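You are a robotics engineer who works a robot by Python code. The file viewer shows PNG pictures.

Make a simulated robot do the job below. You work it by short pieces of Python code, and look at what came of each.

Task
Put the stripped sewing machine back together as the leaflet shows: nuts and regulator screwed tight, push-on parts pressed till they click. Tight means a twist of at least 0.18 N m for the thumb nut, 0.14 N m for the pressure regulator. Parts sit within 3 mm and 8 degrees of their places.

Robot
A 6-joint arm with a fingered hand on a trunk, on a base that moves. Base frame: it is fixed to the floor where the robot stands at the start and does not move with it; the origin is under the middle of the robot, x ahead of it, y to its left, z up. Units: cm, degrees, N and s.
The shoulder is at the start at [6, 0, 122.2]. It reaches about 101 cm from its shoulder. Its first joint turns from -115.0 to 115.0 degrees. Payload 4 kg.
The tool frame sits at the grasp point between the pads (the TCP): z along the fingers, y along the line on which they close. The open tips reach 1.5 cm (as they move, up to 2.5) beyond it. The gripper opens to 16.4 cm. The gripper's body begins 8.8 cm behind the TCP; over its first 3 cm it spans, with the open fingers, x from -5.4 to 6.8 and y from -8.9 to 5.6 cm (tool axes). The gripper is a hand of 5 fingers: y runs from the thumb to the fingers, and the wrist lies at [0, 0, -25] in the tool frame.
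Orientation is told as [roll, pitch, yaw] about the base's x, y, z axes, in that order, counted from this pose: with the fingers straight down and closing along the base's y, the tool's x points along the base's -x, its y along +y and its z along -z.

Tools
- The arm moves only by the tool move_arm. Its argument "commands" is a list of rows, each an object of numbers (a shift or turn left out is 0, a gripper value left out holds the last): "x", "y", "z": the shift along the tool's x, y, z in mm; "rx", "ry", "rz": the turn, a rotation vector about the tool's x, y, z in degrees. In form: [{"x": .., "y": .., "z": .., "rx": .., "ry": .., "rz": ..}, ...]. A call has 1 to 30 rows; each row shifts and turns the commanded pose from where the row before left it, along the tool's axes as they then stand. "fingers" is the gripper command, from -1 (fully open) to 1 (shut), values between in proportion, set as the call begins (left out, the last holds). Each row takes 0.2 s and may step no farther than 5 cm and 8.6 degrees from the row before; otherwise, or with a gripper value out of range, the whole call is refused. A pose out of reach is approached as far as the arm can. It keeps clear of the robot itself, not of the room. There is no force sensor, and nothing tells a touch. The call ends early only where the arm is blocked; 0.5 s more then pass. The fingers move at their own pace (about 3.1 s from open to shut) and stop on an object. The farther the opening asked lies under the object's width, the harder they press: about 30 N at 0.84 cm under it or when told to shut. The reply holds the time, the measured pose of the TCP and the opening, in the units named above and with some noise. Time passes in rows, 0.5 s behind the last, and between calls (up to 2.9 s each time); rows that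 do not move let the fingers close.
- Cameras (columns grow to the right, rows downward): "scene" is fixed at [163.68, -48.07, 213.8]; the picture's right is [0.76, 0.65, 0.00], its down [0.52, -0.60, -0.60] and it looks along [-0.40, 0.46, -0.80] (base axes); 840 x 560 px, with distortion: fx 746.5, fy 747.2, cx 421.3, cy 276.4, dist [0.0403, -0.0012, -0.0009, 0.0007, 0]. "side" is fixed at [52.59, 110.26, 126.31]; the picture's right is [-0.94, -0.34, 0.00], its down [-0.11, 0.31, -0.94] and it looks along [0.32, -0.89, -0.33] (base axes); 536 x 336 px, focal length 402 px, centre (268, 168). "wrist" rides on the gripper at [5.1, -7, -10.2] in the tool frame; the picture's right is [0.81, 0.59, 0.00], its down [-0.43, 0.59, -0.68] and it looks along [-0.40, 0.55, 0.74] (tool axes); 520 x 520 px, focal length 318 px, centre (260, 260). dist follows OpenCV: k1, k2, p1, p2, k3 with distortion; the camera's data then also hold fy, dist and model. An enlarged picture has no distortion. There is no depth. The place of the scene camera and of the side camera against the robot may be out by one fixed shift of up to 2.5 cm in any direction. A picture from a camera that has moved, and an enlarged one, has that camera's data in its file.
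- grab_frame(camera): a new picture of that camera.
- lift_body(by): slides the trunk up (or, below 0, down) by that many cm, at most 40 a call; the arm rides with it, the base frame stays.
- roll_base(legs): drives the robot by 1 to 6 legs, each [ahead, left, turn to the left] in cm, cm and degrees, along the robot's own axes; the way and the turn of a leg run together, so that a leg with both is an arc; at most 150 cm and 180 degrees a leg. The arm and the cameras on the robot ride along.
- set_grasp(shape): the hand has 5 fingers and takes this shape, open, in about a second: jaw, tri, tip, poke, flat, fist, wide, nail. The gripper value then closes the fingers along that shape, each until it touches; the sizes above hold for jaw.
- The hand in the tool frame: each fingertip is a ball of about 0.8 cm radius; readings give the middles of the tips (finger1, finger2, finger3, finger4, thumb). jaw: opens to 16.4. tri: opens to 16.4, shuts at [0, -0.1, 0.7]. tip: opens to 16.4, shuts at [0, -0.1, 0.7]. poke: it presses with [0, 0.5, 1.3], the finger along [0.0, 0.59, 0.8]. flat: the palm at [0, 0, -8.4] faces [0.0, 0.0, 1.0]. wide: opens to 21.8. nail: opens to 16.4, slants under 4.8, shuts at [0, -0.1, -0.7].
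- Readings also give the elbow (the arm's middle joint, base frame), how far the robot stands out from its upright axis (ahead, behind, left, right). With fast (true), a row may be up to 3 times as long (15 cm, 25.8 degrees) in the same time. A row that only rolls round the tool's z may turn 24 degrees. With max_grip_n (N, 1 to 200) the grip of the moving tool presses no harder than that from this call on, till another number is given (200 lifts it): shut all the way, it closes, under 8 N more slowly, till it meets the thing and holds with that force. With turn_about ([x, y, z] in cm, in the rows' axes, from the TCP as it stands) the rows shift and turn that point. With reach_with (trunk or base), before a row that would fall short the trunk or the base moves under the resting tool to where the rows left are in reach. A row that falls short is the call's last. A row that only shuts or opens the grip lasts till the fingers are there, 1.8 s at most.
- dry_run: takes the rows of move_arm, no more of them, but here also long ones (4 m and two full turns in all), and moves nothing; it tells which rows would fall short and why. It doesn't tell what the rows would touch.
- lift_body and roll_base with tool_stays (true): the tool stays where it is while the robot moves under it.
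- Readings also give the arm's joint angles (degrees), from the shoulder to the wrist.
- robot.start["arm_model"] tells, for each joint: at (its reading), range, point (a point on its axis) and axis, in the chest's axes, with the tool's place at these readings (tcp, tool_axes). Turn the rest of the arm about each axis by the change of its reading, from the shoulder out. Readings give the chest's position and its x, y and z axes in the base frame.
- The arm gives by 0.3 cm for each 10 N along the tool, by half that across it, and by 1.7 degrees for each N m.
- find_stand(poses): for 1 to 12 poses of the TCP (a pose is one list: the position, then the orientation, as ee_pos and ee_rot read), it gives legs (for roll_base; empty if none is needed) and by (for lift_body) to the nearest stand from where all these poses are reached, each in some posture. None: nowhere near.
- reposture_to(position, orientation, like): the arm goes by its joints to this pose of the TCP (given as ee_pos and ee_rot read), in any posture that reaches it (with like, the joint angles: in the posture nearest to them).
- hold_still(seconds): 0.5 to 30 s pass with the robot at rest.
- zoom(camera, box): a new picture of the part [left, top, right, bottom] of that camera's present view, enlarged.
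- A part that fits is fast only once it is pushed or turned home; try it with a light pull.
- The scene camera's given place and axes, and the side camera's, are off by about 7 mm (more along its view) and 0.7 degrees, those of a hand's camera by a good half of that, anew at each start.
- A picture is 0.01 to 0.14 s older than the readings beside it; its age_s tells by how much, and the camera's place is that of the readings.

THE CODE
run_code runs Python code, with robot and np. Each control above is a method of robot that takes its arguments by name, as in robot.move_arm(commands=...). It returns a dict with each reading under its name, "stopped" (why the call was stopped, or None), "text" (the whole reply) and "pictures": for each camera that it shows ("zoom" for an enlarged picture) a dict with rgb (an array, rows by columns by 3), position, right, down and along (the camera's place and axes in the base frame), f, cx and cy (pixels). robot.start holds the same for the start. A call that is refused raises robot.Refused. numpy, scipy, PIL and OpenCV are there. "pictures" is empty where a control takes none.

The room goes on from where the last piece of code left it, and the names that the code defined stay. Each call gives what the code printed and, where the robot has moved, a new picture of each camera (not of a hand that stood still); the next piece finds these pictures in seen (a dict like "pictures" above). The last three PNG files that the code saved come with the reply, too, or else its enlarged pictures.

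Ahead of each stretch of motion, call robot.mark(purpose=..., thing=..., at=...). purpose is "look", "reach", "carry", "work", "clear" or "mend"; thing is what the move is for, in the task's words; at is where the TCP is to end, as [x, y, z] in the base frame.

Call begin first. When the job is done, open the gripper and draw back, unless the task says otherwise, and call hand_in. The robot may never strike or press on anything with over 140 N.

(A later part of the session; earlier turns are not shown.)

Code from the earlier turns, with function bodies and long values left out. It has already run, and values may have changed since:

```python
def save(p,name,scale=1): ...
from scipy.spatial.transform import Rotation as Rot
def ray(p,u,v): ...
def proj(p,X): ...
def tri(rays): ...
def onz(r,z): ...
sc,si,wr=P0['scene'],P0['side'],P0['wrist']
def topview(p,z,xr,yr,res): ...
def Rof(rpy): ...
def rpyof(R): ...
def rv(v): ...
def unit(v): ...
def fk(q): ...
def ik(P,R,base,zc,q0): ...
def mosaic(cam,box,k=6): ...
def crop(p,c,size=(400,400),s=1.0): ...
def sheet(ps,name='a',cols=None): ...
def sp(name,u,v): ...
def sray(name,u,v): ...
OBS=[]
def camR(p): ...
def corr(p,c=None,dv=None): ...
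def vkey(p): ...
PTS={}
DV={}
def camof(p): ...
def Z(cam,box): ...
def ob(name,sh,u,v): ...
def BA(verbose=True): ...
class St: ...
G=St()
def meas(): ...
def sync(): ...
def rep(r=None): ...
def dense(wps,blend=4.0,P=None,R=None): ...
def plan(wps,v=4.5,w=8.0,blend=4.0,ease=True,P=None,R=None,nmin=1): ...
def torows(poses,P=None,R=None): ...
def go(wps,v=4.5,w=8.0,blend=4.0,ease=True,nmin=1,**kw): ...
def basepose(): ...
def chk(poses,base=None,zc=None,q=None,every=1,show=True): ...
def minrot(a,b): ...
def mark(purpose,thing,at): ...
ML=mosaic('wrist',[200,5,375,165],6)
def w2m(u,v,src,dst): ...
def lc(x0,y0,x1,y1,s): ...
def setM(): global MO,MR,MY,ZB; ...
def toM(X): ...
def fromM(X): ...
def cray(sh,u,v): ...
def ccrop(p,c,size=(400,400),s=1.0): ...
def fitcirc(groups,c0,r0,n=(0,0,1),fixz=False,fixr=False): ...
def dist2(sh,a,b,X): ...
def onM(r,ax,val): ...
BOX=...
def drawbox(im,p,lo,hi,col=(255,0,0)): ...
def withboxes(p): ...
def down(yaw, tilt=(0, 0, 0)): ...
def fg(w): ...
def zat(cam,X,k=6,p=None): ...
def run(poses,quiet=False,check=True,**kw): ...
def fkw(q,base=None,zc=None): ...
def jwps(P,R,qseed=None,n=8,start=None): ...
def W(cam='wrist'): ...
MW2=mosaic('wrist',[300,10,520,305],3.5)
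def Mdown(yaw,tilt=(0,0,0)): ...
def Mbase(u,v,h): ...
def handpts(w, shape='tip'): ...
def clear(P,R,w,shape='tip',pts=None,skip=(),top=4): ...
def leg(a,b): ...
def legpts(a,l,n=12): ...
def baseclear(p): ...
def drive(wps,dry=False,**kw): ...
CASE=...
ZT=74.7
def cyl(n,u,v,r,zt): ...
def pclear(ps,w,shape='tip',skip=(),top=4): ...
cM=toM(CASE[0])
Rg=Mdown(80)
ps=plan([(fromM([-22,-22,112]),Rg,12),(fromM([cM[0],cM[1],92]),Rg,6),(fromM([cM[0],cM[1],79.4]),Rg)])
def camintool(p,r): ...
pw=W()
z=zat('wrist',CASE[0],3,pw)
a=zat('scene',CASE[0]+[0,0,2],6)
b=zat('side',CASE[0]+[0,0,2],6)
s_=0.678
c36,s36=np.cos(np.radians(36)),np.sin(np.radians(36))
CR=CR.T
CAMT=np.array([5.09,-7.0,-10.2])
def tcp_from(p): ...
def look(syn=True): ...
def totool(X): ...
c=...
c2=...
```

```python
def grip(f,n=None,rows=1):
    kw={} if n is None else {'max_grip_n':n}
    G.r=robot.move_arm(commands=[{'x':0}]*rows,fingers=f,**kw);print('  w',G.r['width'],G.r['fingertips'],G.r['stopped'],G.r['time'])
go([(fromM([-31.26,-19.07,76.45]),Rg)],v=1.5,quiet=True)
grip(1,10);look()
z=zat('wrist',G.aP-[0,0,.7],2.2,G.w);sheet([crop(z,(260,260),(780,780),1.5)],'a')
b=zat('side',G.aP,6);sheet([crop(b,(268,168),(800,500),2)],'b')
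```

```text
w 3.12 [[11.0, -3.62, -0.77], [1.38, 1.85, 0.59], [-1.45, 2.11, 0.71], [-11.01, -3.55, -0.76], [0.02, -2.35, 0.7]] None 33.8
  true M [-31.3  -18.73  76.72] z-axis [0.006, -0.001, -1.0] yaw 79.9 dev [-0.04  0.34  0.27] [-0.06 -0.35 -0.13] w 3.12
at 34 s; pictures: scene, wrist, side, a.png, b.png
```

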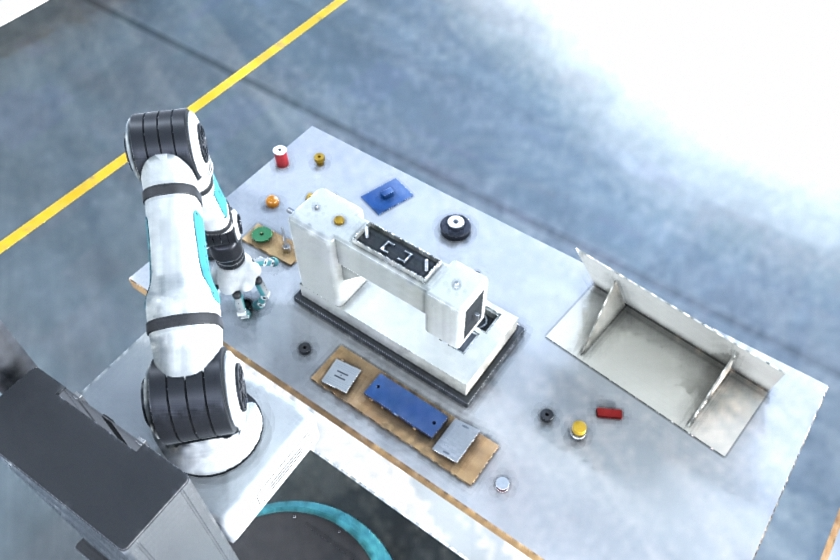

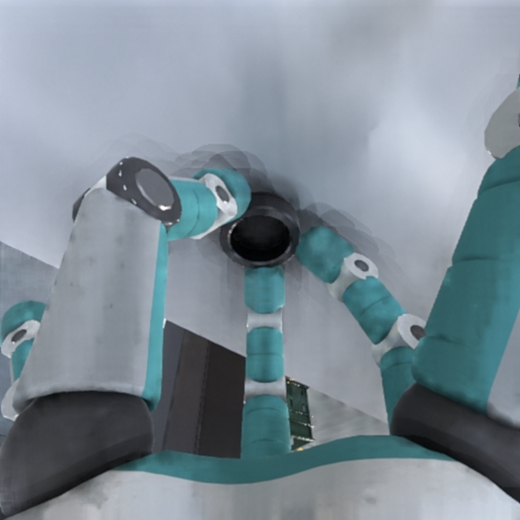

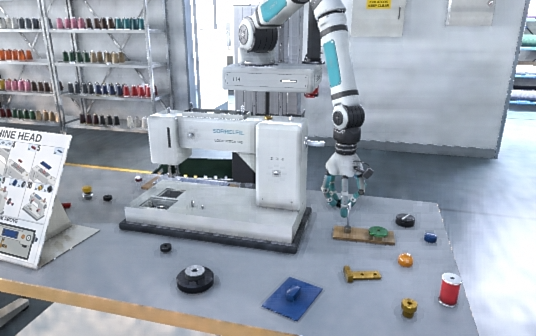

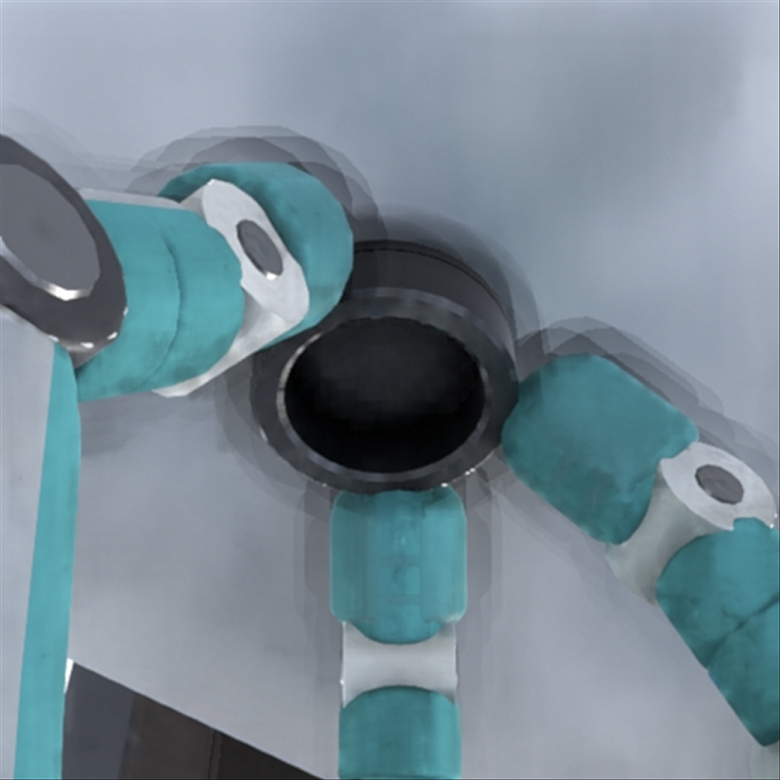

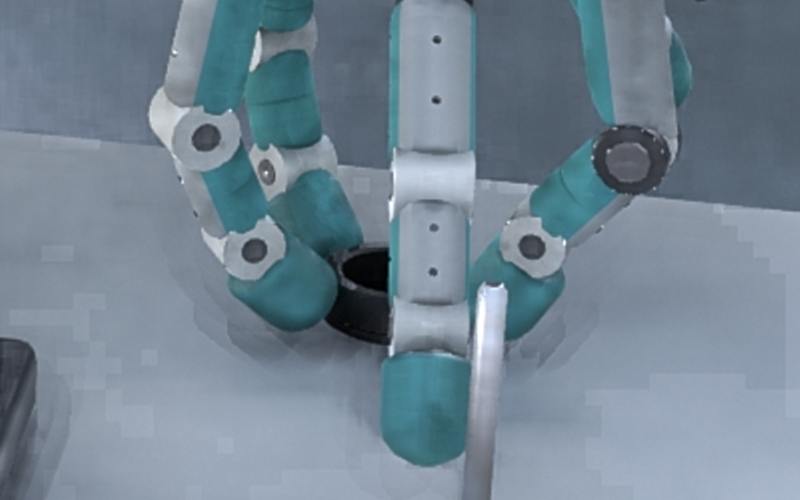

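```python
mark('carry','bobbin case',fromM([14.5,5.7,82.2]))
go([(G.P+[0,0,2.4],None)],v=.8,ease=False);look()
z=zat('wrist',G.aP-[0,0,.7],3,G.w);sheet([crop(z,(260,260),(780,780),1.5)],'a');print(G.r['fingertips'])
b=zat('side',G.aP,6);sheet([crop(b,(268,168),(800,500),2)],'b')
```

```text
t 35.1 pos [70.06  0.22 79.33] rot [0.6, -0.2, -95.0] w 3.07 err [ 0.22 -0.09  0.21] [-0.22 -0.23 -0.13] q [-44.3, 52.7, 0.0, 105.4, -0.4, 22.2, 146.6] stop None
  true M [-31.24 -18.84  79.28] z-axis [0.007, -0.002, -1.0] yaw 79.8 dev [ 0.06 -0.11  0.15] [-0.04 -0.07 -0.05] w 3.07
[[9.1, -2.92, 0.54], [1.38, 1.85, 0.59], [-1.48, 2.08, 0.71], [-9.15, -2.9, 0.4], [0.02, -2.35, 0.7]]
at 35 s; pictures: scene, wrist, side, a.png, b.png
```

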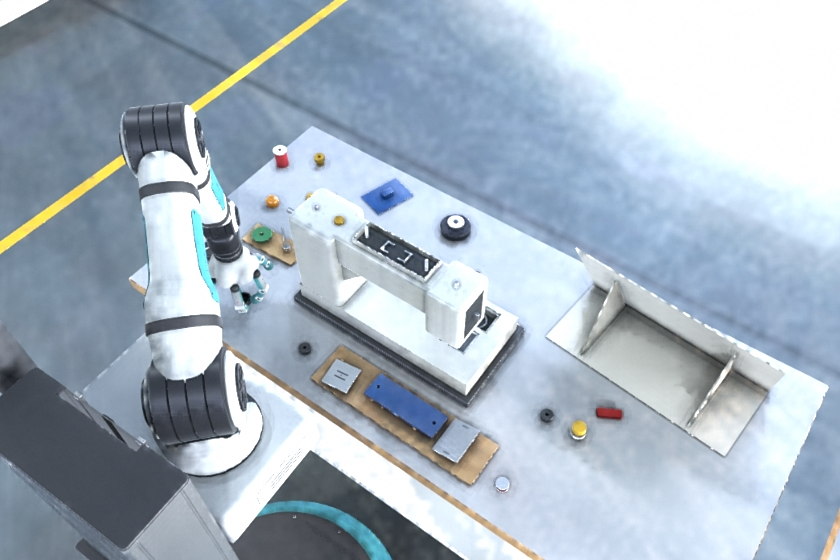

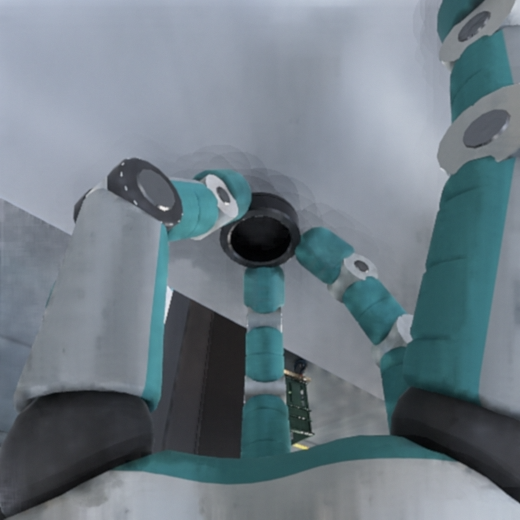

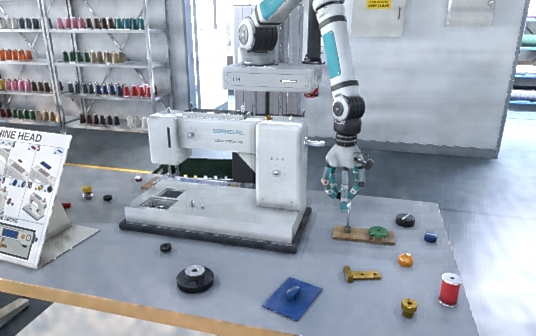

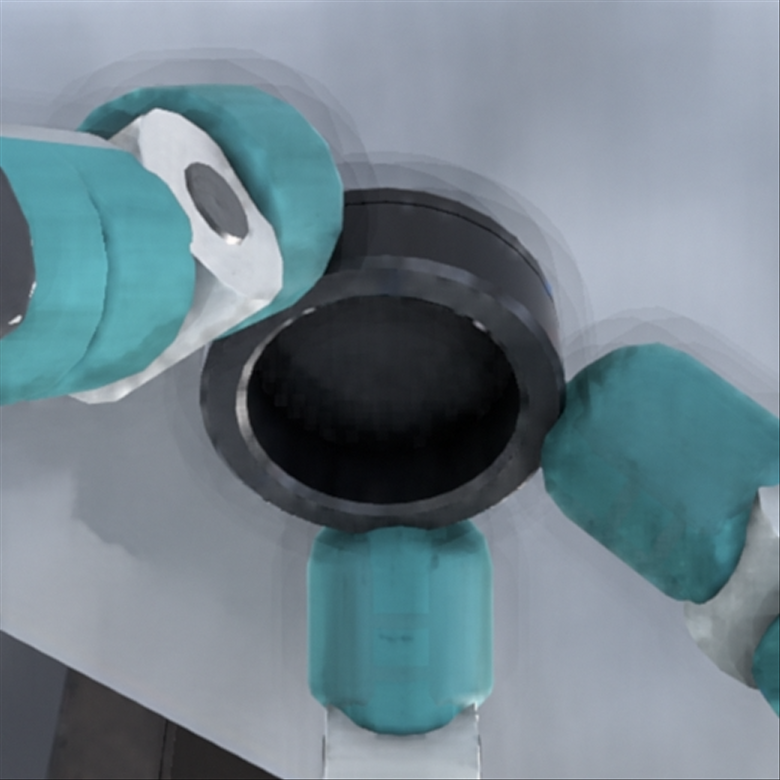

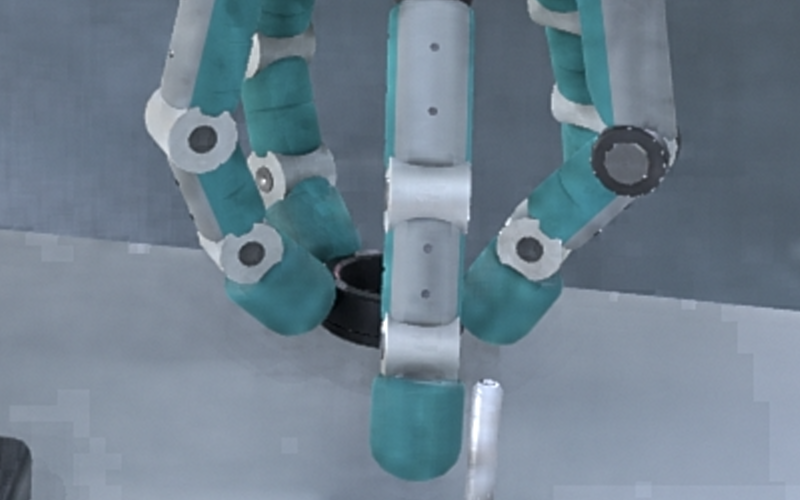

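```python
c=fitcirc([('a',[(248,400),(283,332),(385,295),(485,330),(519,398),(487,468),(388,503),(287,470)])],G.aP-[0,0,.8],1.349,n=-G.aR[:,2],fixr=True);print(c,totool(c[0]))
c2=fitcirc([('a',[(201,400),(380,257),(500,292),(565,395),(520,485),(385,529),(260,494)])],G.aP-[0,0,.8],1.798,n=-G.aR[:,2],fixr=True);print(c2,totool(c2[0]))
Rh=Mdown(30,(-5,0,0))
ps=plan([(fromM([-30,-20,108]),None,8),(fromM([-14,-12,114]),Mdown(70),10),(fromM([13,13,113]),Mdown(34,(-4,0,0)),8),(fromM([14.5,10,96]),Rh,5),(fromM([14.5,6.6,86]),Rh)],v=4)
if min(pclear(ps,3.1),pclear(ps,3.1,'jaw'))>.8:
    run(ps);look();print(G.r['fingertips'])
    z=zat('wrist',fromM([14.5,5.7,81]),2,G.w);sheet([crop(z,(260,260),(1040,1040),2)],'a')
```

```text
(array([70.11, -0.04, 78.44]), np.float64(1.349), np.float64(0.018)) [-0.23  0.22  0.84]
(array([70.13, -0.08, 78.38]), np.float64(1.798), np.float64(0.044)) [-0.27  0.25  0.89]
29 rows, ikerr 0.00 q end [ 11.  58.   0.  78.  -1.  49. 141.] min [-44.   9.   0.  64.  -1.  24. 133.] max [ 11.  58.   0. 115.  -0.  75. 147.] [(0.61, 'head', 'f3', 28), (1.32, 'foot', 'f3', 28), (1.76, 'head', 'palm', 28), (3.32, 'head', 'wrist', 28)]
29 rows, ikerr 0.00 q end [ 11.  58.   0.  78.  -1.  49. 141.] min [-44.   9.   0.  64.  -1.  24. 133.] max [ 11.  58.   0. 115.  -0.  75. 147.] [(0.61, 'head', 'f3', 28), (1.32, 'foot', 'f3', 28), (1.76, 'head', 'palm', 28), (3.32, 'head', 'wrist', 28)]
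at 35 s; pictures: none, as the robot has not moved
```

```python
def onplane(r,P,n): o,d=r;return o+d*((np.array(P)-o)@n)/(d@n)
for nm,uv,a in [('th PIP',(627,160),270),('th DIP',(529,249),270),('th tip',(497,308),270),('f2 PIP',(202,140),54),('f2 DIP',(252,253),54),('f2 tip',(297,298),54)]:
    e=np.array([np.cos(np.radians(a)),np.sin(np.radians(a)),0]);n=np.array([-e[1],e[0],0]);r=cray('b',*uv);n_=G.aR@n;sg=-np.sign(r[1]@n_)
    off=0 if 'tip' in nm else .9
    t=totool(onplane(r,G.aP+sg*n_*off,n_));print(nm,round(t@e,2),round(t[2],2))
```

```text
th PIP 5.42 -3.69
th DIP 3.32 -1.02
th tip 2.48 1.04
f2 PIP 5.58 -3.63
f2 DIP 4.14 -0.61
f2 tip 2.56 1.07
at 35 s; pictures: none, as the robot has not moved
```

```python
Rh=Mdown(27,(-5,0,0))
ps=plan([(fromM([-30,-20,108]),None,8),(fromM([-14,-12,114]),Mdown(70),10),(fromM([13,13,113]),Mdown(32,(-4,0,0)),8),(fromM([14.5,10,96]),Rh,5),(fromM([14.6,7.0,85.3]),Rh)],v=4)
if min(pclear(ps,3.3),pclear(ps,3.3,'jaw'))>.8:
    run(ps);look();print(G.r['fingertips'])
    z=zat('wrist',fromM([14.5,5.7,81]),2,G.w);sheet([crop(z,(260,260),(1040,1040),2)],'a')
```

```text
29 rows, ikerr 0.00 q end [ 11.  60.   0.  77.  -1.  49. 144.] min [-44.   9.   0.  64.  -1.  24. 133.] max [ 11.  60.   0. 115.  -0.  75. 147.] [(1.04, 'head', 'f3', 28), (1.71, 'foot', 'f3', 28), (2.17, 'head', 'palm', 28), (2.68, 'bed', 'thumb', 28)]
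29 rows, ikerr 0.00 q end [ 11.  60.   0.  77.  -1.  49. 144.] min [-44.   9.   0.  64.  -1.  24. 133.] max [ 11.  60.   0. 115.  -0.  75. 147.] [(1.04, 'head', 'f3', 28), (1.71, 'foot', 'f3', 28), (2.17, 'head', 'palm', 28), (2.68, 'bed', 'thumb', 28)]
t 41.8 pos [113.36  30.64  85.38] rot [4.4, -2.5, -147.6] w 3.05 err [0.18 0.5  0.08] [-0.08  0.23  0.23] q [11.4, 59.4, 0.0, 76.5, -0.8, 49.0, 143.6] stop None
  true M [14.78  7.43 85.31] z-axis [-0.002, -0.087, -0.996] yaw 27.1 dev [0.18 0.43 0.01] [-0.01  0.15  0.18] w 3.05
[[8.89, -2.88, 0.56], [1.24, 1.93, 0.62], [-1.54, 2.03, 0.73], [-8.9, -2.95, 0.47], [0.02, -2.35, 0.7]]
at 42 s; pictures: scene, wrist, side, a.png
```

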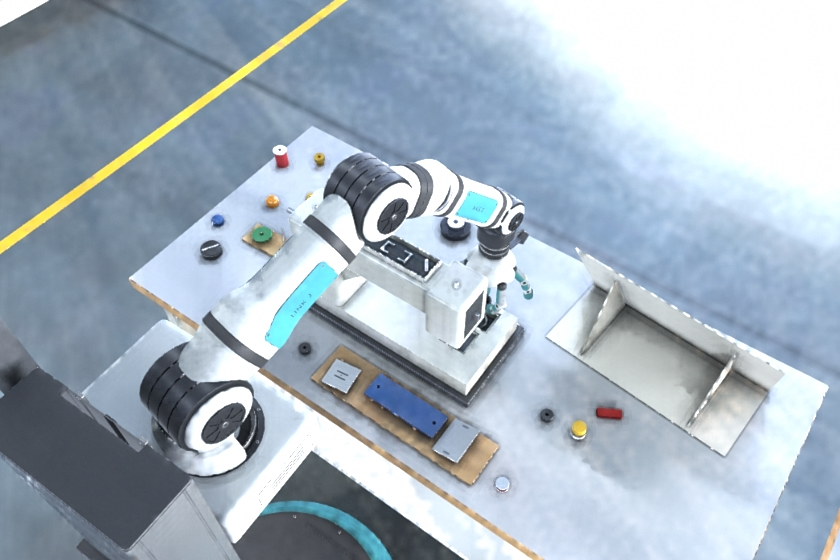

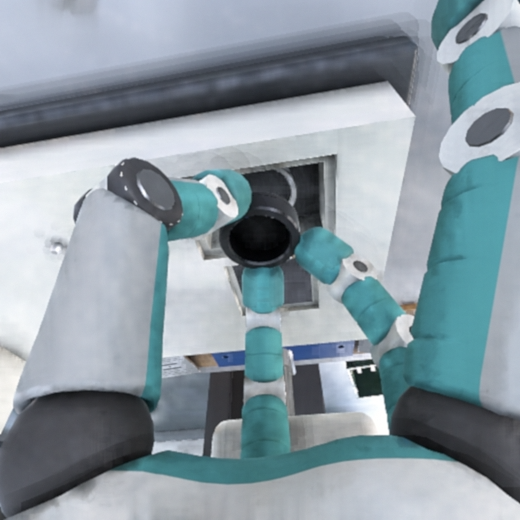

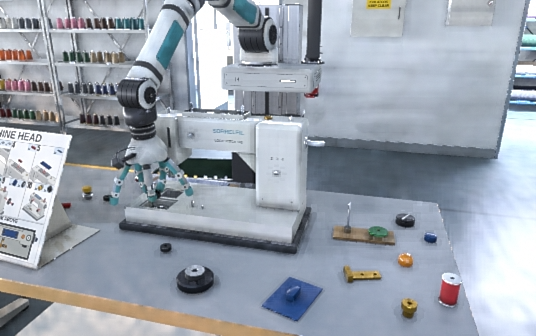

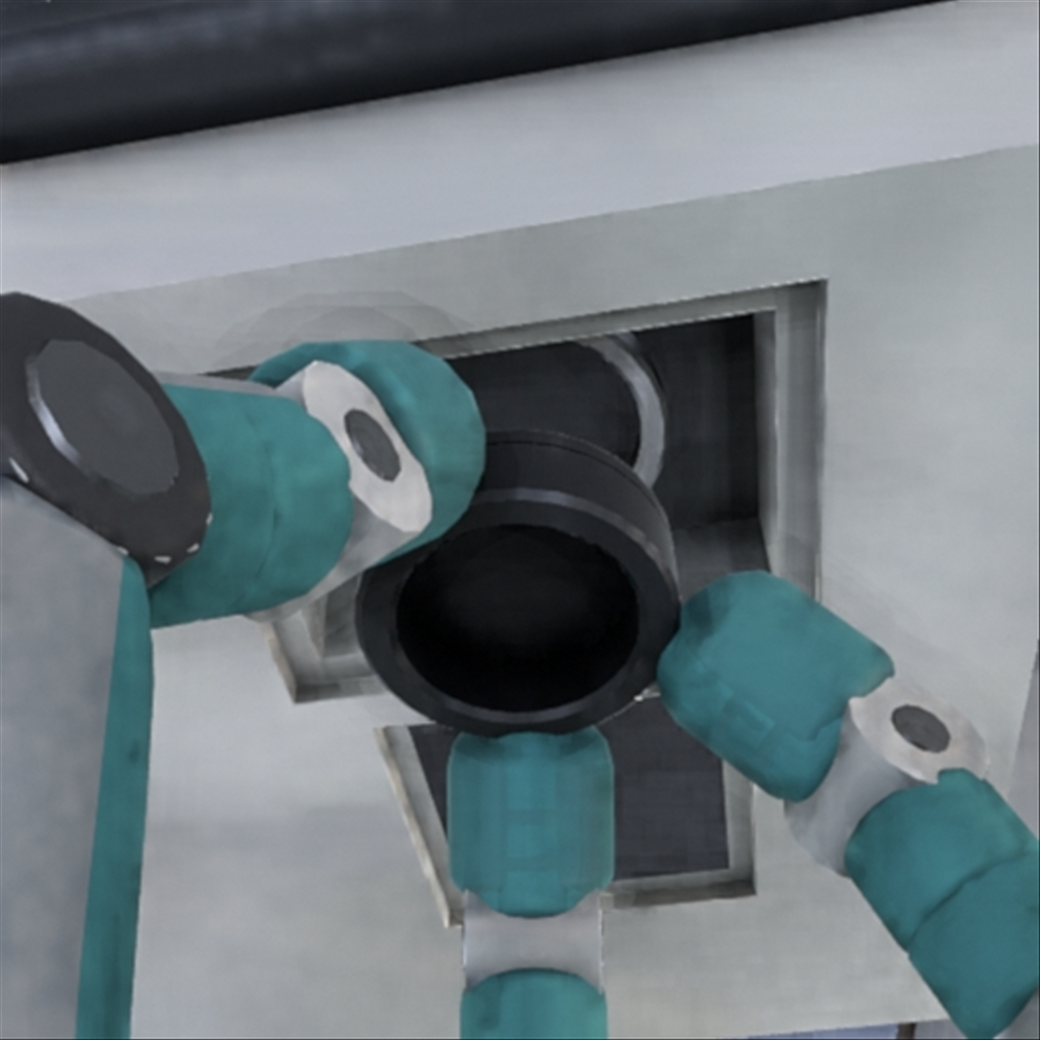

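```python
OBS[:]=[o for o in OBS if o[0] not in('slBR','slFR','npFR')]
for n,a in [('slFL',(827,279)),('slBR',(296,702)),('npFR',(374,729)),('npBR',(447,926)),('npBL',(755,895))]: ob(n,'a',*a)
BA();setM();print(MO,MY,ZB,DV[vkey(G.w)])
for n in('slFL','slBL','slBR','npFR','npFL','npBR','npBL'): print(n,toM(PTS[n]),end='; ')
print()
print([toM(onz(cray('a',*uv),ZB)) for uv in[(827,279),(296,702),(755,895)]])
c=fitcirc([('a',[(397,615),(428,556),(516,524),(606,555),(638,614),(606,680),(517,711),(430,680)])],G.aP-[0,0,.8],1.349,n=-G.aR[:,2],fixr=True);print(c,totool(c[0]),toM(c[0]))
h=fitcirc([('a',[(573,340),(610,366),(635,402),(641,436),(633,467)])],fromM([14.5,5.7,78.98]),1.87,fixz=True,fixr=True);print('hook in',toM(h[0]),h[1:])
h=fitcirc([('a',[(640,358),(660,392),(665,430),(659,468)])],fromM([14.5,5.7,78.9]),2.2,fixz=True,fixr=True);print('hook out',toM(h[0]),h[1:])
b=zat('side',G.aP,6);a=zat('scene',G.aP,6);sheet([crop(b,(268,168),(800,560),1.9),crop(a,(420,280),(700,560),1.2)],'b')
```

```text
rms 0.59 {'scene': array([ 0.15,  1.13,  1.34,  0.58, -0.01,  0.2 ]), 'side': array([-0.31,  0.82,  1.23, -0.03, -0.04, -0.22]), 'wrist': array([-0.11, -0.08, -0.15, -0.19,  0.02,  0.43])} []
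[99.28 21.82  0.  ] 5.253577989253166 80.96865699854023 [-0.01 -0.   -0.04  0.06  0.01  0.01]
slFL [18.63  8.74 80.97]; slBL [18.61  2.69 80.97]; slBR [10.36  2.67 80.97]; npFR [11.43  1.81 80.97]; npFL [17.52  1.82 80.97]; npBR [11.43 -4.23 80.97]; npBL [17.5  -4.21 80.98]; 
[array([18.65,  8.71, 80.97]), array([10.35,  2.61, 80.97]), array([17.52, -4.35, 80.97])]
(array([113.19,  30.23,  84.47]), np.float64(1.349), np.float64(0.011)) [-0.27  0.16  0.87] [14.62  7.1  84.47]
hook in [14.44  5.6  78.98] (np.float64(1.87), np.float64(0.014))
hook out [14.5   5.55 78.9 ] (np.float64(2.2), np.float64(0.02))
at 42 s; pictures: b.png
```

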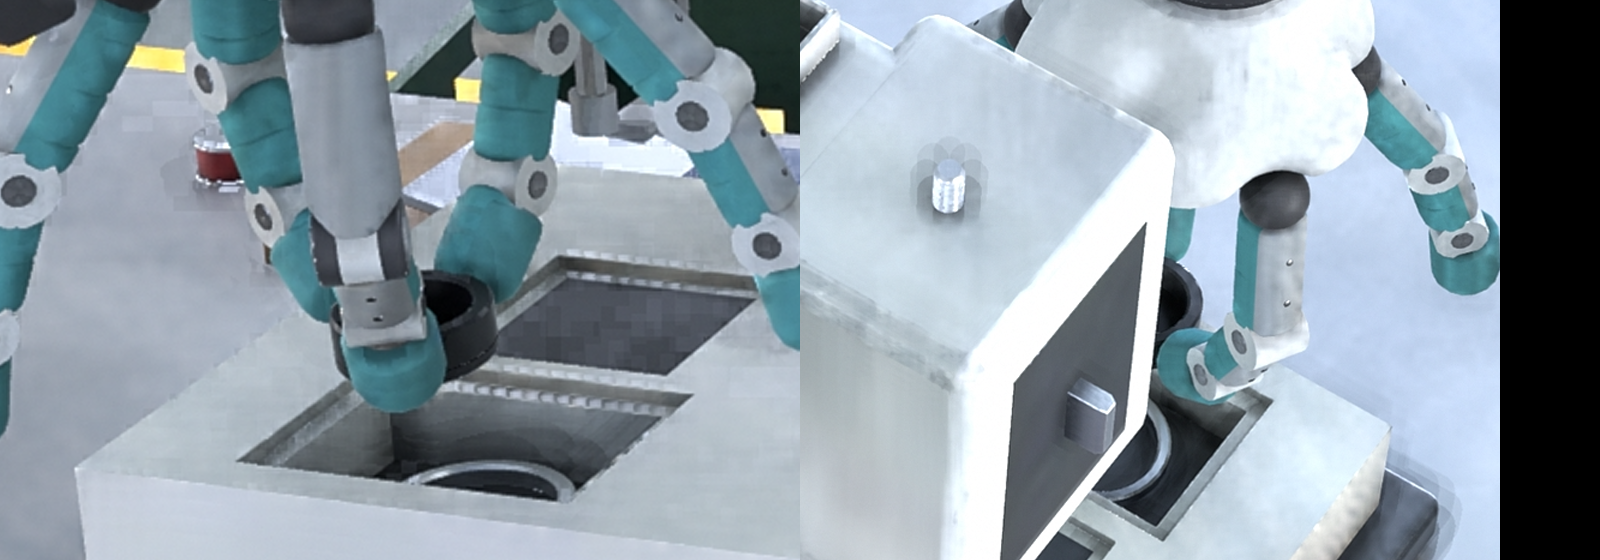

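```python
def place_pose(Xw,R,t): return np.array(Xw)-R@np.array(t)
tb=np.array([-0.27,0.16,2.12]);Rh=Mdown(33,(-3.5,0,0))
Pf=place_pose(fromM([14.5,5.68,80.65]),Rh,tb);print(toM(Pf))
ps=plan([(Pf+MR@[0,.4,1.3],Rh,.8),(Pf,Rh)],v=.8,w=3)
pclear(ps,3.3,'jaw',top=5)
run(ps);look();print(G.r['fingertips'])
z=zat('wrist',fromM([14.5,5.7,81]),2,G.w);sheet([crop(z,(260,260),(1040,1040),2)],'a')
b=zat('side',G.aP,6);a=zat('scene',G.aP,6);sheet([crop(b,(268,168),(800,560),1.9),crop(a,(420,280),(700,560),1.6)],'b')
print('case bottom',toM(G.aP+G.aR@tb))
```

```text
[14.64  6.09 82.75]
6 rows, ikerr 0.00 q end [ 11.  60.   0.  80.  -1.  43. 138.] min [ 11.  59.   0.  77.  -1.  43. 138.] max [ 11.  60.   0.  80.  -1.  48. 143.] [(0.19, 'bed', 'thumb', 5), (0.2, 'bed', 'f1', 5), (0.36, 'bed', 'f4', 5), (0.37, 'bed', 'f2', 5), (0.47, 'bed', 'f3', 5)]
t 43.4 pos [113.16  29.13  82.76] rot [3.1, -2.2, -141.7] w 3.06 err [-0.14 -0.09  0.01] [-0.31  0.13  0.1 ] q [11.4, 59.9, 0.0, 80.5, -0.7, 43.1, 137.8] stop None
  true M [14.47  5.89 82.61] z-axis [-0.001, -0.063, -0.998] yaw 33.1 dev [-0.17 -0.2  -0.13] [-0.11  0.05  0.15] w 3.06
[[8.89, -2.88, 0.56], [1.24, 1.93, 0.62], [-1.54, 2.03, 0.73], [-8.9, -2.95, 0.47], [0.02, -2.35, 0.7]]
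case bottom [14.33  5.48 80.52]
at 43 s; pictures: scene, wrist, side, a.png, b.png
```

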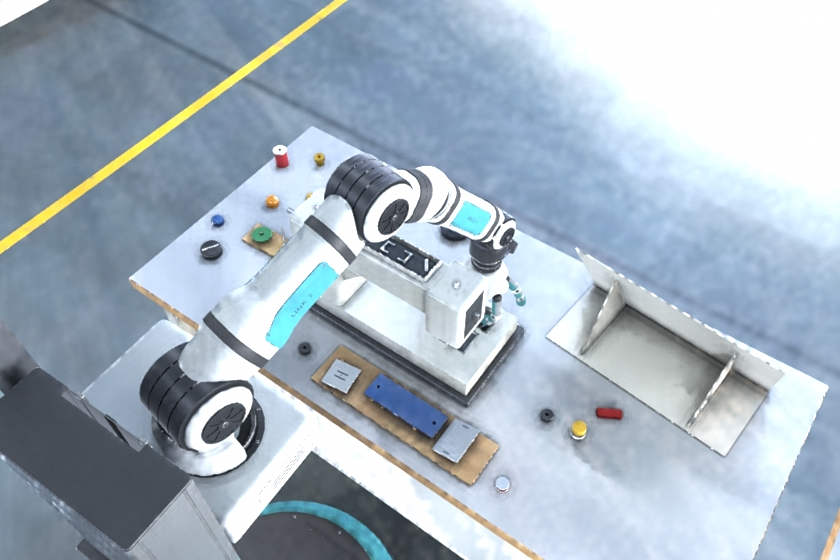

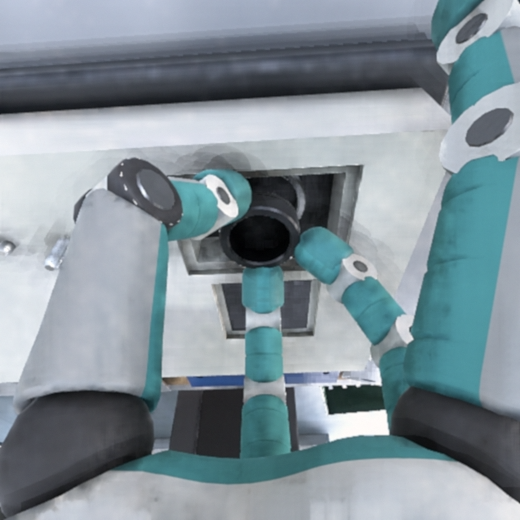

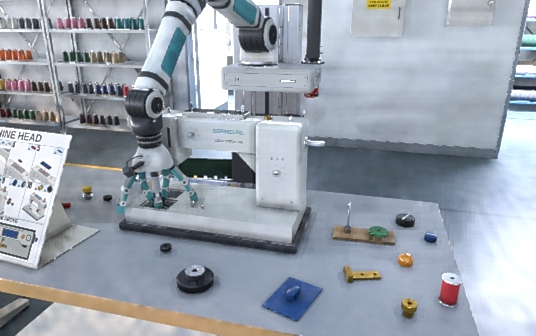

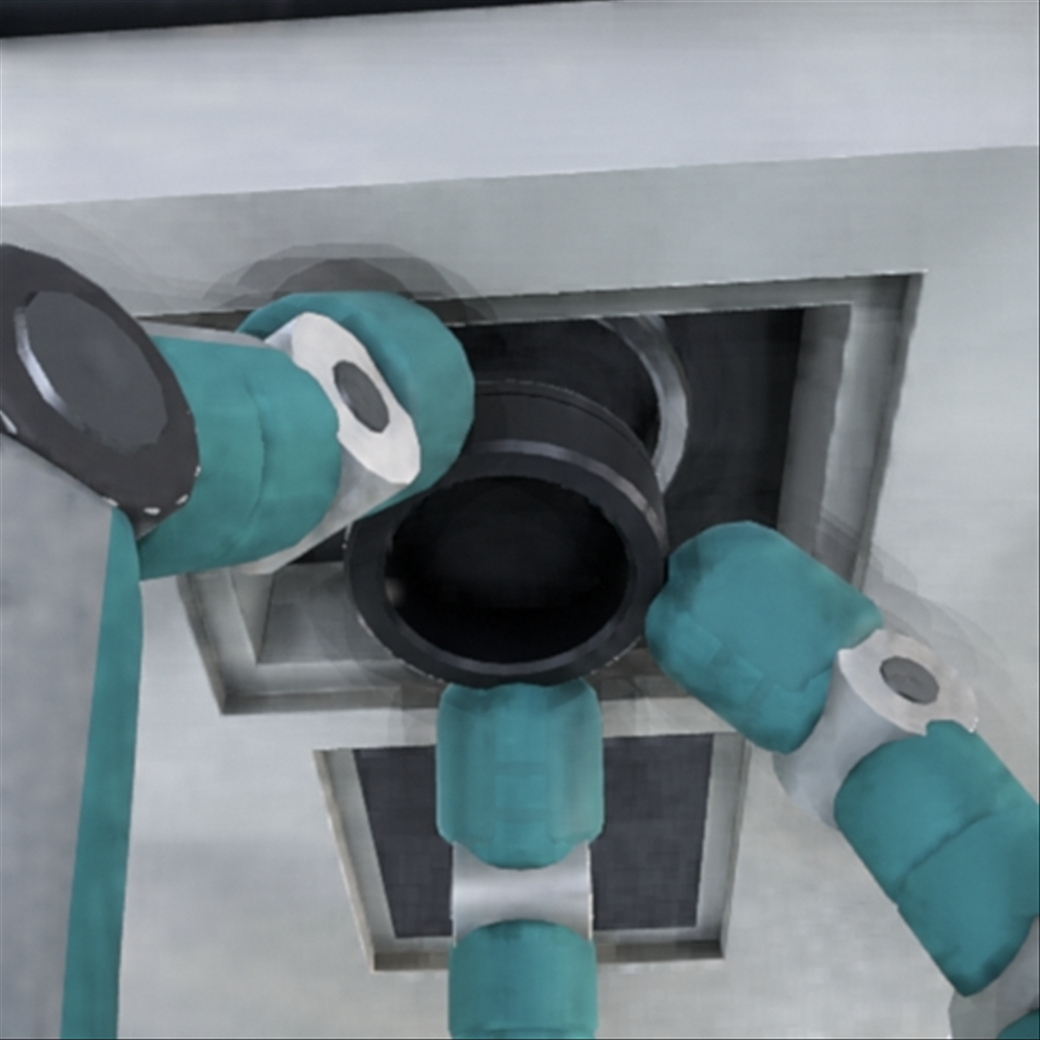

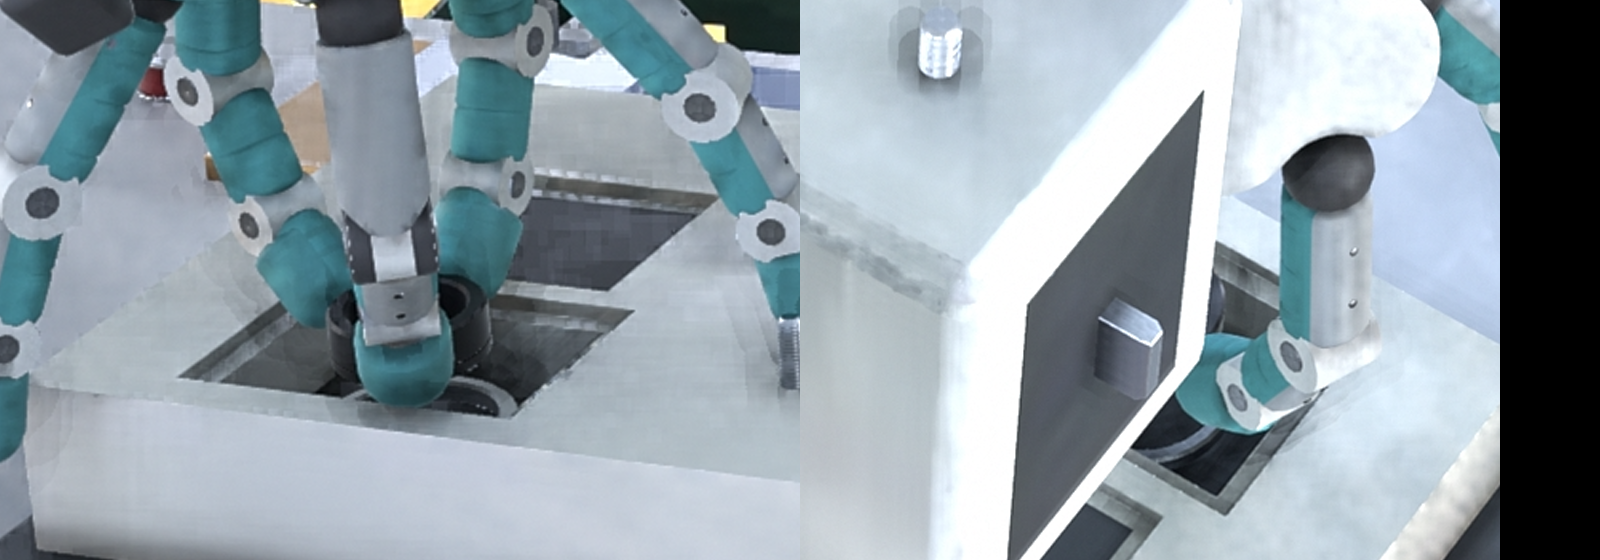

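```python
def viewshift(sh,items):
    # shift of the camera (world) that makes the picked pixels hit the known points
    A=[];b=[]
    for X,uv in items:
        X=PTS[X] if isinstance(X,str) else np.array(X);o,d=cray(sh,*uv);M=np.eye(3)-np.outer(d,d);A.append(M);b.append(M@(X-o))
    A=np.vstack(A+[np.eye(3)*.05]);b=np.concatenate(b+[np.zeros(3)]);s=np.linalg.lstsq(A,b,rcond=None)[0];print('  view shift M',s@MR,'res',np.abs(A@s-b).max().round(3));return s
it=[('slFL',(925,271)),('slBR',(221,713)),('npFR',(314,750)),('npBR',(374,970)),('npBL',(723,958))]
s=viewshift('a',it)
for n,a in it: ob(n,'a',*a)
c=fitcirc([('a',[(386,567),(417,508),(505,476),(595,507),(627,566),(595,632),(506,663),(419,632)])],G.aP-[0,0,.8],1.349,n=-G.aR[:,2],fixr=True);print(totool(c[0]),toM(c[0]+s))
h=fitcirc([('a',[(594,318),(630,348),(654,385),(660,420),(652,455)])],fromM([14.5,5.7,78.98]),1.87,fixz=True,fixr=True);print('hook in',toM(h[0]+s),h[1:])
```

```text
view shift M [-0.    0.08 -0.06] res 0.045
[-0.27  0.17  0.86] [14.33  5.63 81.71]
hook in [14.43  5.58 78.92] (np.float64(1.87), np.float64(0.014))
at 43 s; pictures: none, as the robot has not moved
```

```python
def nudge(dM,rot=None,n=1,**kw):
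    R=G.R if rot is None else rv(MR@np.array(rot,float))@G.R
    return go([(G.P+MR@np.array(dM,float),R)],ease=False,nmin=n,quiet=True,**kw)
nudge([.16,.12,-.2],n=2);look()
print('case bottom',toM(G.aP+G.aR@tb+s))
z=zat('wrist',fromM([14.5,5.7,81]),2,G.w);sheet([crop(z,(260,260),(1040,1040),2)],'a')
```

```text
true M [14.57  6.11 82.36] z-axis [-0.002, -0.064, -0.998] yaw 33.1 dev [-0.05  0.1  -0.05] [-0.04  0.06  0.02] w 3.13
case bottom [14.43  5.78 80.2 ]
at 44 s; pictures: scene, wrist, side, a.png
```

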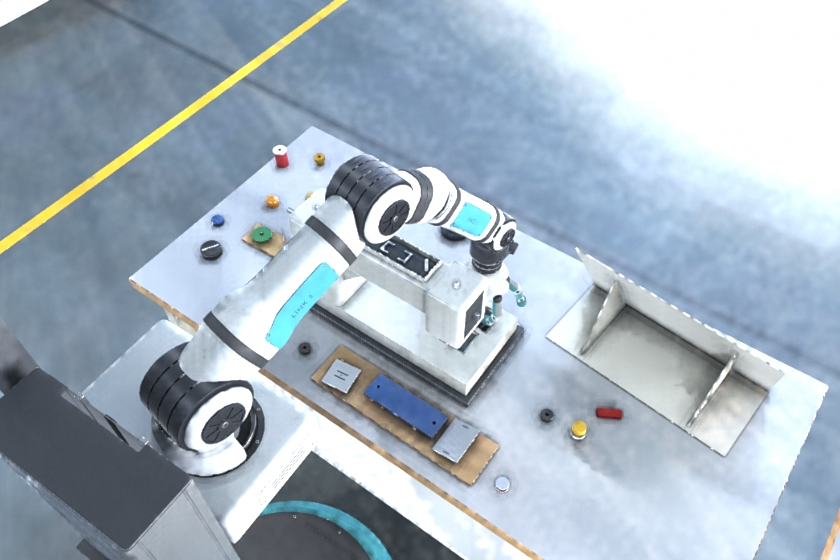

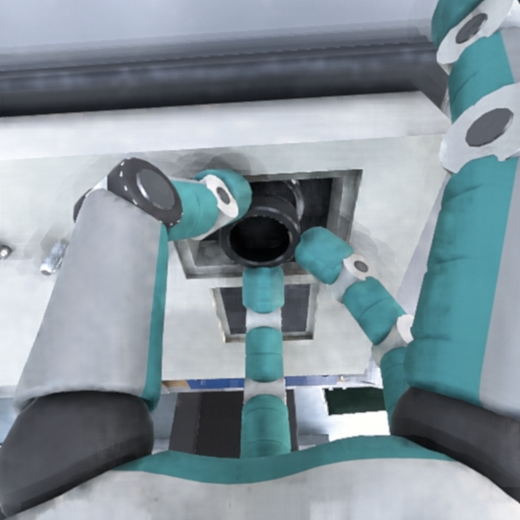

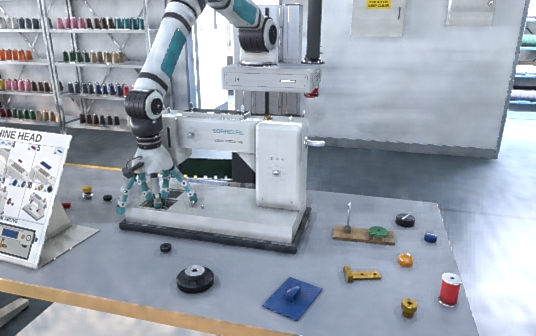

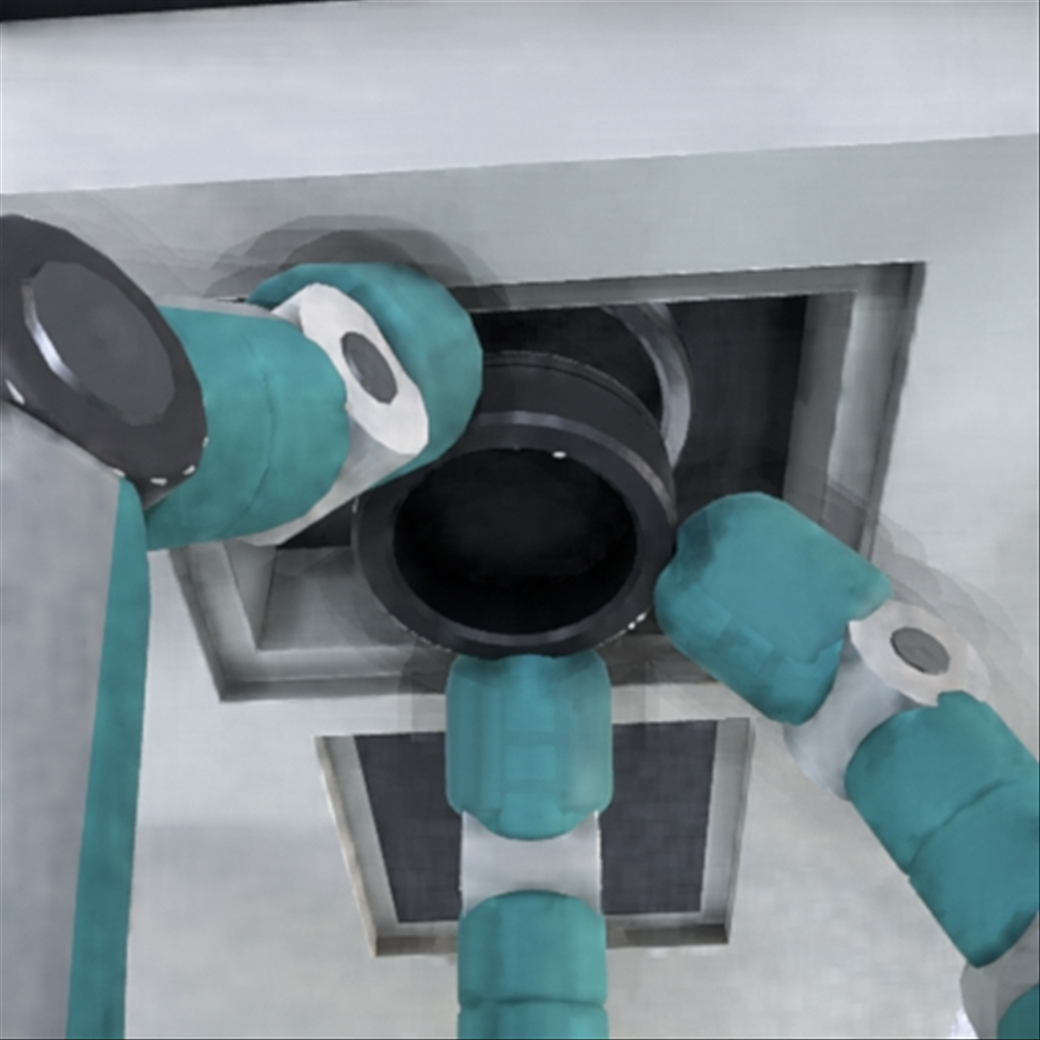

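```python
it=[('slFL',(927,261)),('slBR',(221,701)),('npFR',(315,737)),('npBR',(376,956)),('npBL',(728,943)),('npFL',(754,717))]
s=viewshift('a',it)
for n,a in it: ob(n,'a',*a)
c=fitcirc([('a',[(394,537),(426,478),(514,447),(605,477),(637,537),(605,603),(515,634),(427,602)])],G.aP-[0,0,.8],1.349,n=-G.aR[:,2],fixr=True);print(totool(c[0]),toM(c[0]+s),'bottom',toM(c[0]+s+G.aR[:,2]*1.25))
```

```text
view shift M [-0.01 -0.07 -0.05] res 0.045
[-0.23  0.13  0.8 ] [14.44  5.76 81.53] bottom [14.44  5.68 80.29]
at 44 s; pictures: none, as the robot has not moved
```

```python
nudge([.04,0,.2],n=1)
mark('clear','bobbin case',G.P)
grip(fg(4.1));look(False)
z=zat('wrist',fromM([14.5,5.7,80]),2.5,G.w);sheet([crop(z,(260,260),(1040,1040),2)],'a')
b=zat('side',fromM([14.5,5.7,80]),6);a=zat('scene',fromM([14.5,5.7,80]),6);sheet([crop(b,(268,168),(700,450),2.5),crop(a,(420,280),(600,450),2)],'b')
```

```text
w 4.24 [[9.12, -2.99, 0.42], [1.67, 2.25, 0.63], [-1.75, 2.29, 0.67], [-9.04, -3.03, 0.43], [0.05, -2.69, 0.51]] None 46.2
  true M [14.58  6.08 82.53] z-axis [-0.002, -0.064, -0.998] yaw 33.0 dev [-0.03 -0.04 -0.03] [-0.03 -0.   -0.12] w 4.24
at 46 s; pictures: scene, wrist, side, a.png, b.png
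```

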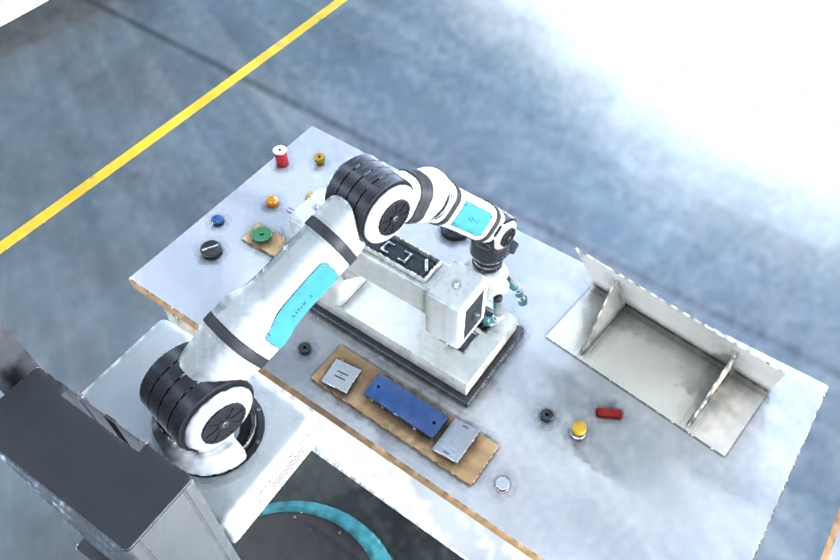

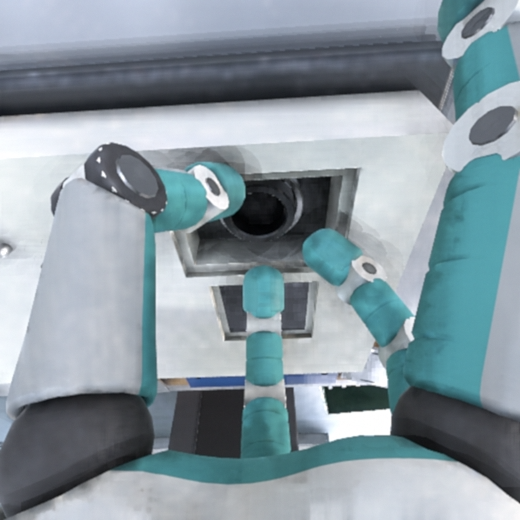

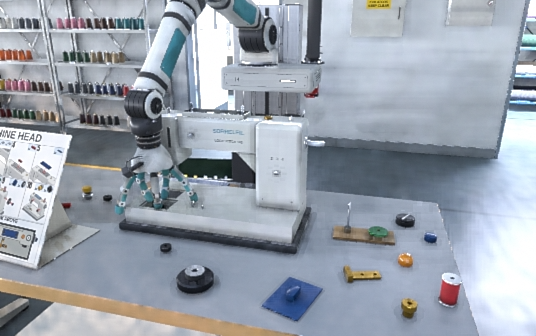

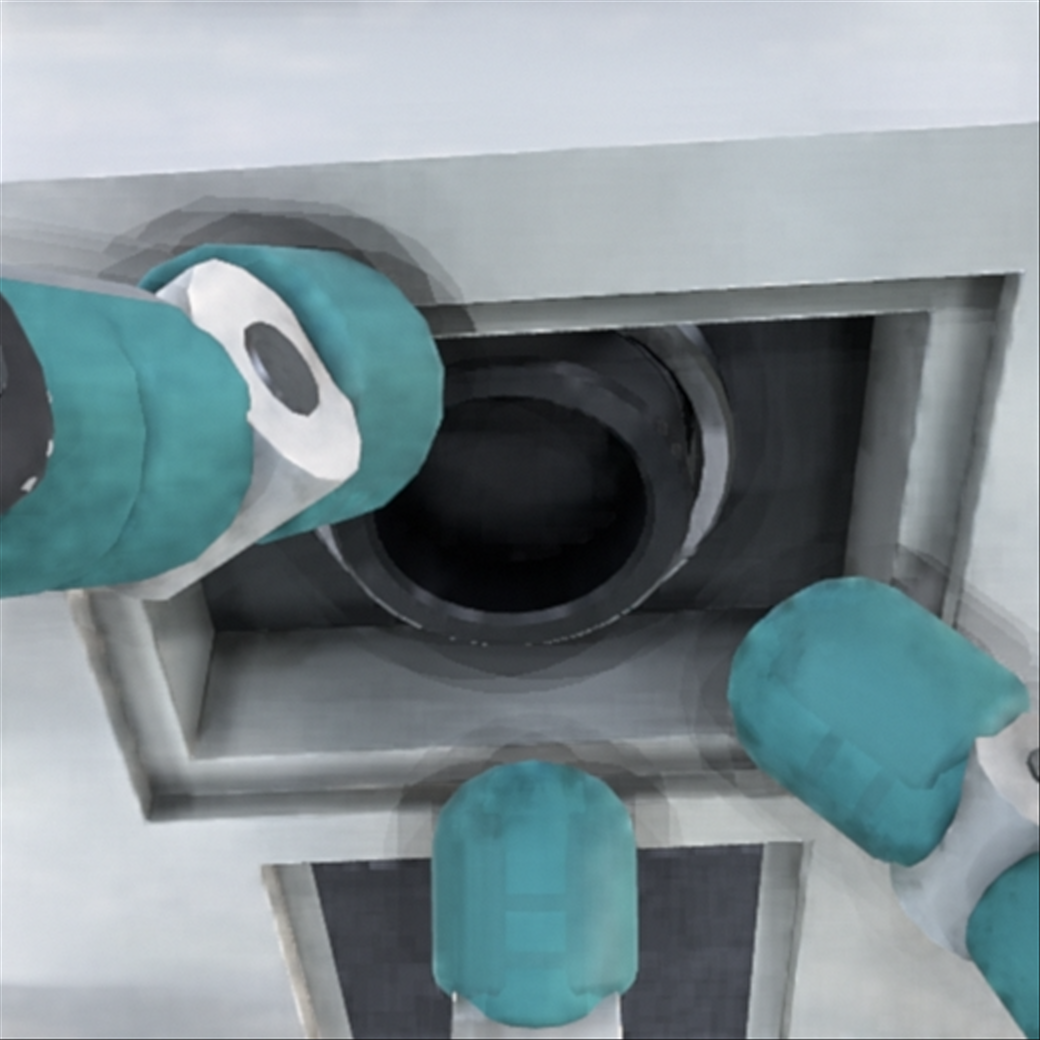

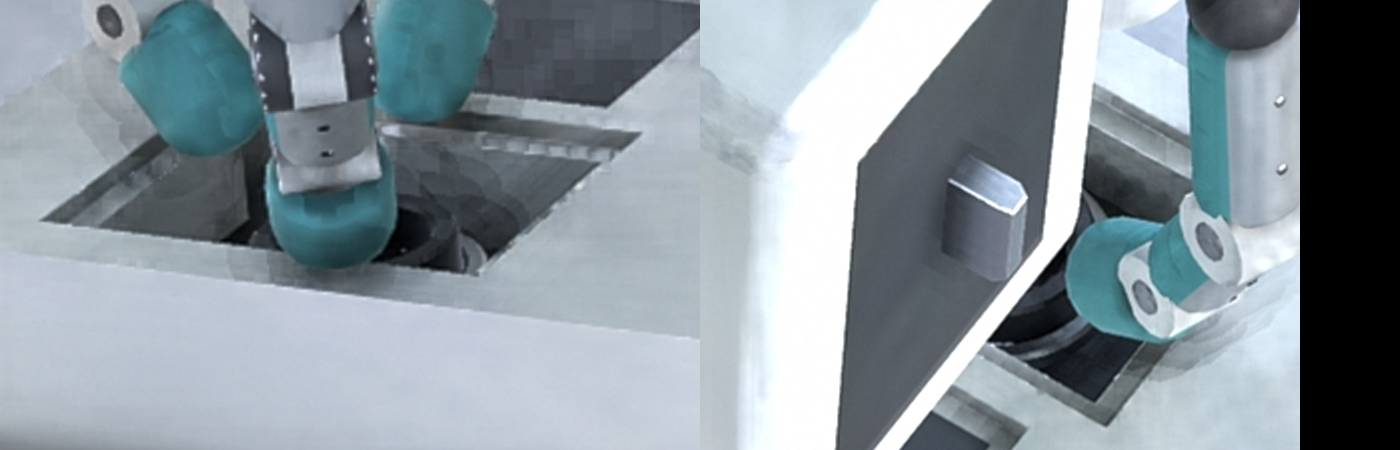

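```python
s=viewshift('a',[('slFL',(1022,271)),('slBR',(146,821)),('npFR',(262,864)),('npFL',(811,841))])
g=[('a',[(374,522),(445,407),(510,396),(600,422),(646,500),(610,578),(510,612),(420,585)])]
c=fitcirc(g,fromM([14.5,5.7,79.8]),1.349,fixr=True);print(toM(c[0]+s),c[1:])
c=fitcirc([('a',[(440,370),(510,361),(600,377),(662,425),(689,495),(660,578),(590,627),(510,644),(410,622),(345,565)])],fromM([14.5,5.7,79.8]),1.798,fixr=True);print(toM(c[0]+s),c[1:])
mark('clear','bobbin case',fromM([16,9,90]))
bM=toM(PTS['bobT']);Rb=Mdown(85)
b_=BOX.pop('bobbin')
ps=plan([(G.P+MR@[0,.5,2],None,1),(fromM([16,10,92]),None,4),(fromM([27,8,111]),Mdown(40),8),(fromM([36,-14,108]),Mdown(70),8),(fromM([bM[0],bM[1],90]),Rb,6),(fromM([bM[0],bM[1],79]),Rb)])
pclear(ps[1:],4.2,'tip',top=6),pclear(ps[1:],4.2,'jaw',top=6)
```

```text
view shift M [ 0.04 -0.05 -0.1 ] res 0.019
[14.44  5.62 79.7 ] (np.float64(1.349), np.float64(0.008))
[14.42  5.47 79.56] (np.float64(1.798), np.float64(0.021))
19 rows, ikerr 0.00 q end [ 48.  51.   0. 111.  -0.  18.  49.] min [12. 22.  0. 74. -1. 18. 49.] max [ 48.  56.   0. 116.  -0.  65. 137.] [(-0.92, 'leaflet', 'f1', 3), (2.32, 'head', 'f3', 0), (2.37, 'leaflet', 'f2', 3), (2.52, 'board2', 'thumb', 18), (2.8, 'table', 'f2', 18), (2.8, 'table', 'f3', 18)]
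19 rows, ikerr 0.00 q end [ 48.  51.   0. 111.  -0.  18.  49.] min [12. 22.  0. 74. -1. 18. 49.] max [ 48.  56.   0. 116.  -0.  65. 137.] [(2.32, 'head', 'f3', 0), (2.37, 'leaflet', 'f2', 3), (2.52, 'board2', 'thumb', 18), (2.54, 'leaflet', 'f1', 4), (2.8, 'table', 'f1', 18), (2.8, 'table', 'f2', 18)]
at 46 s; pictures: none, as the robot has not moved
```

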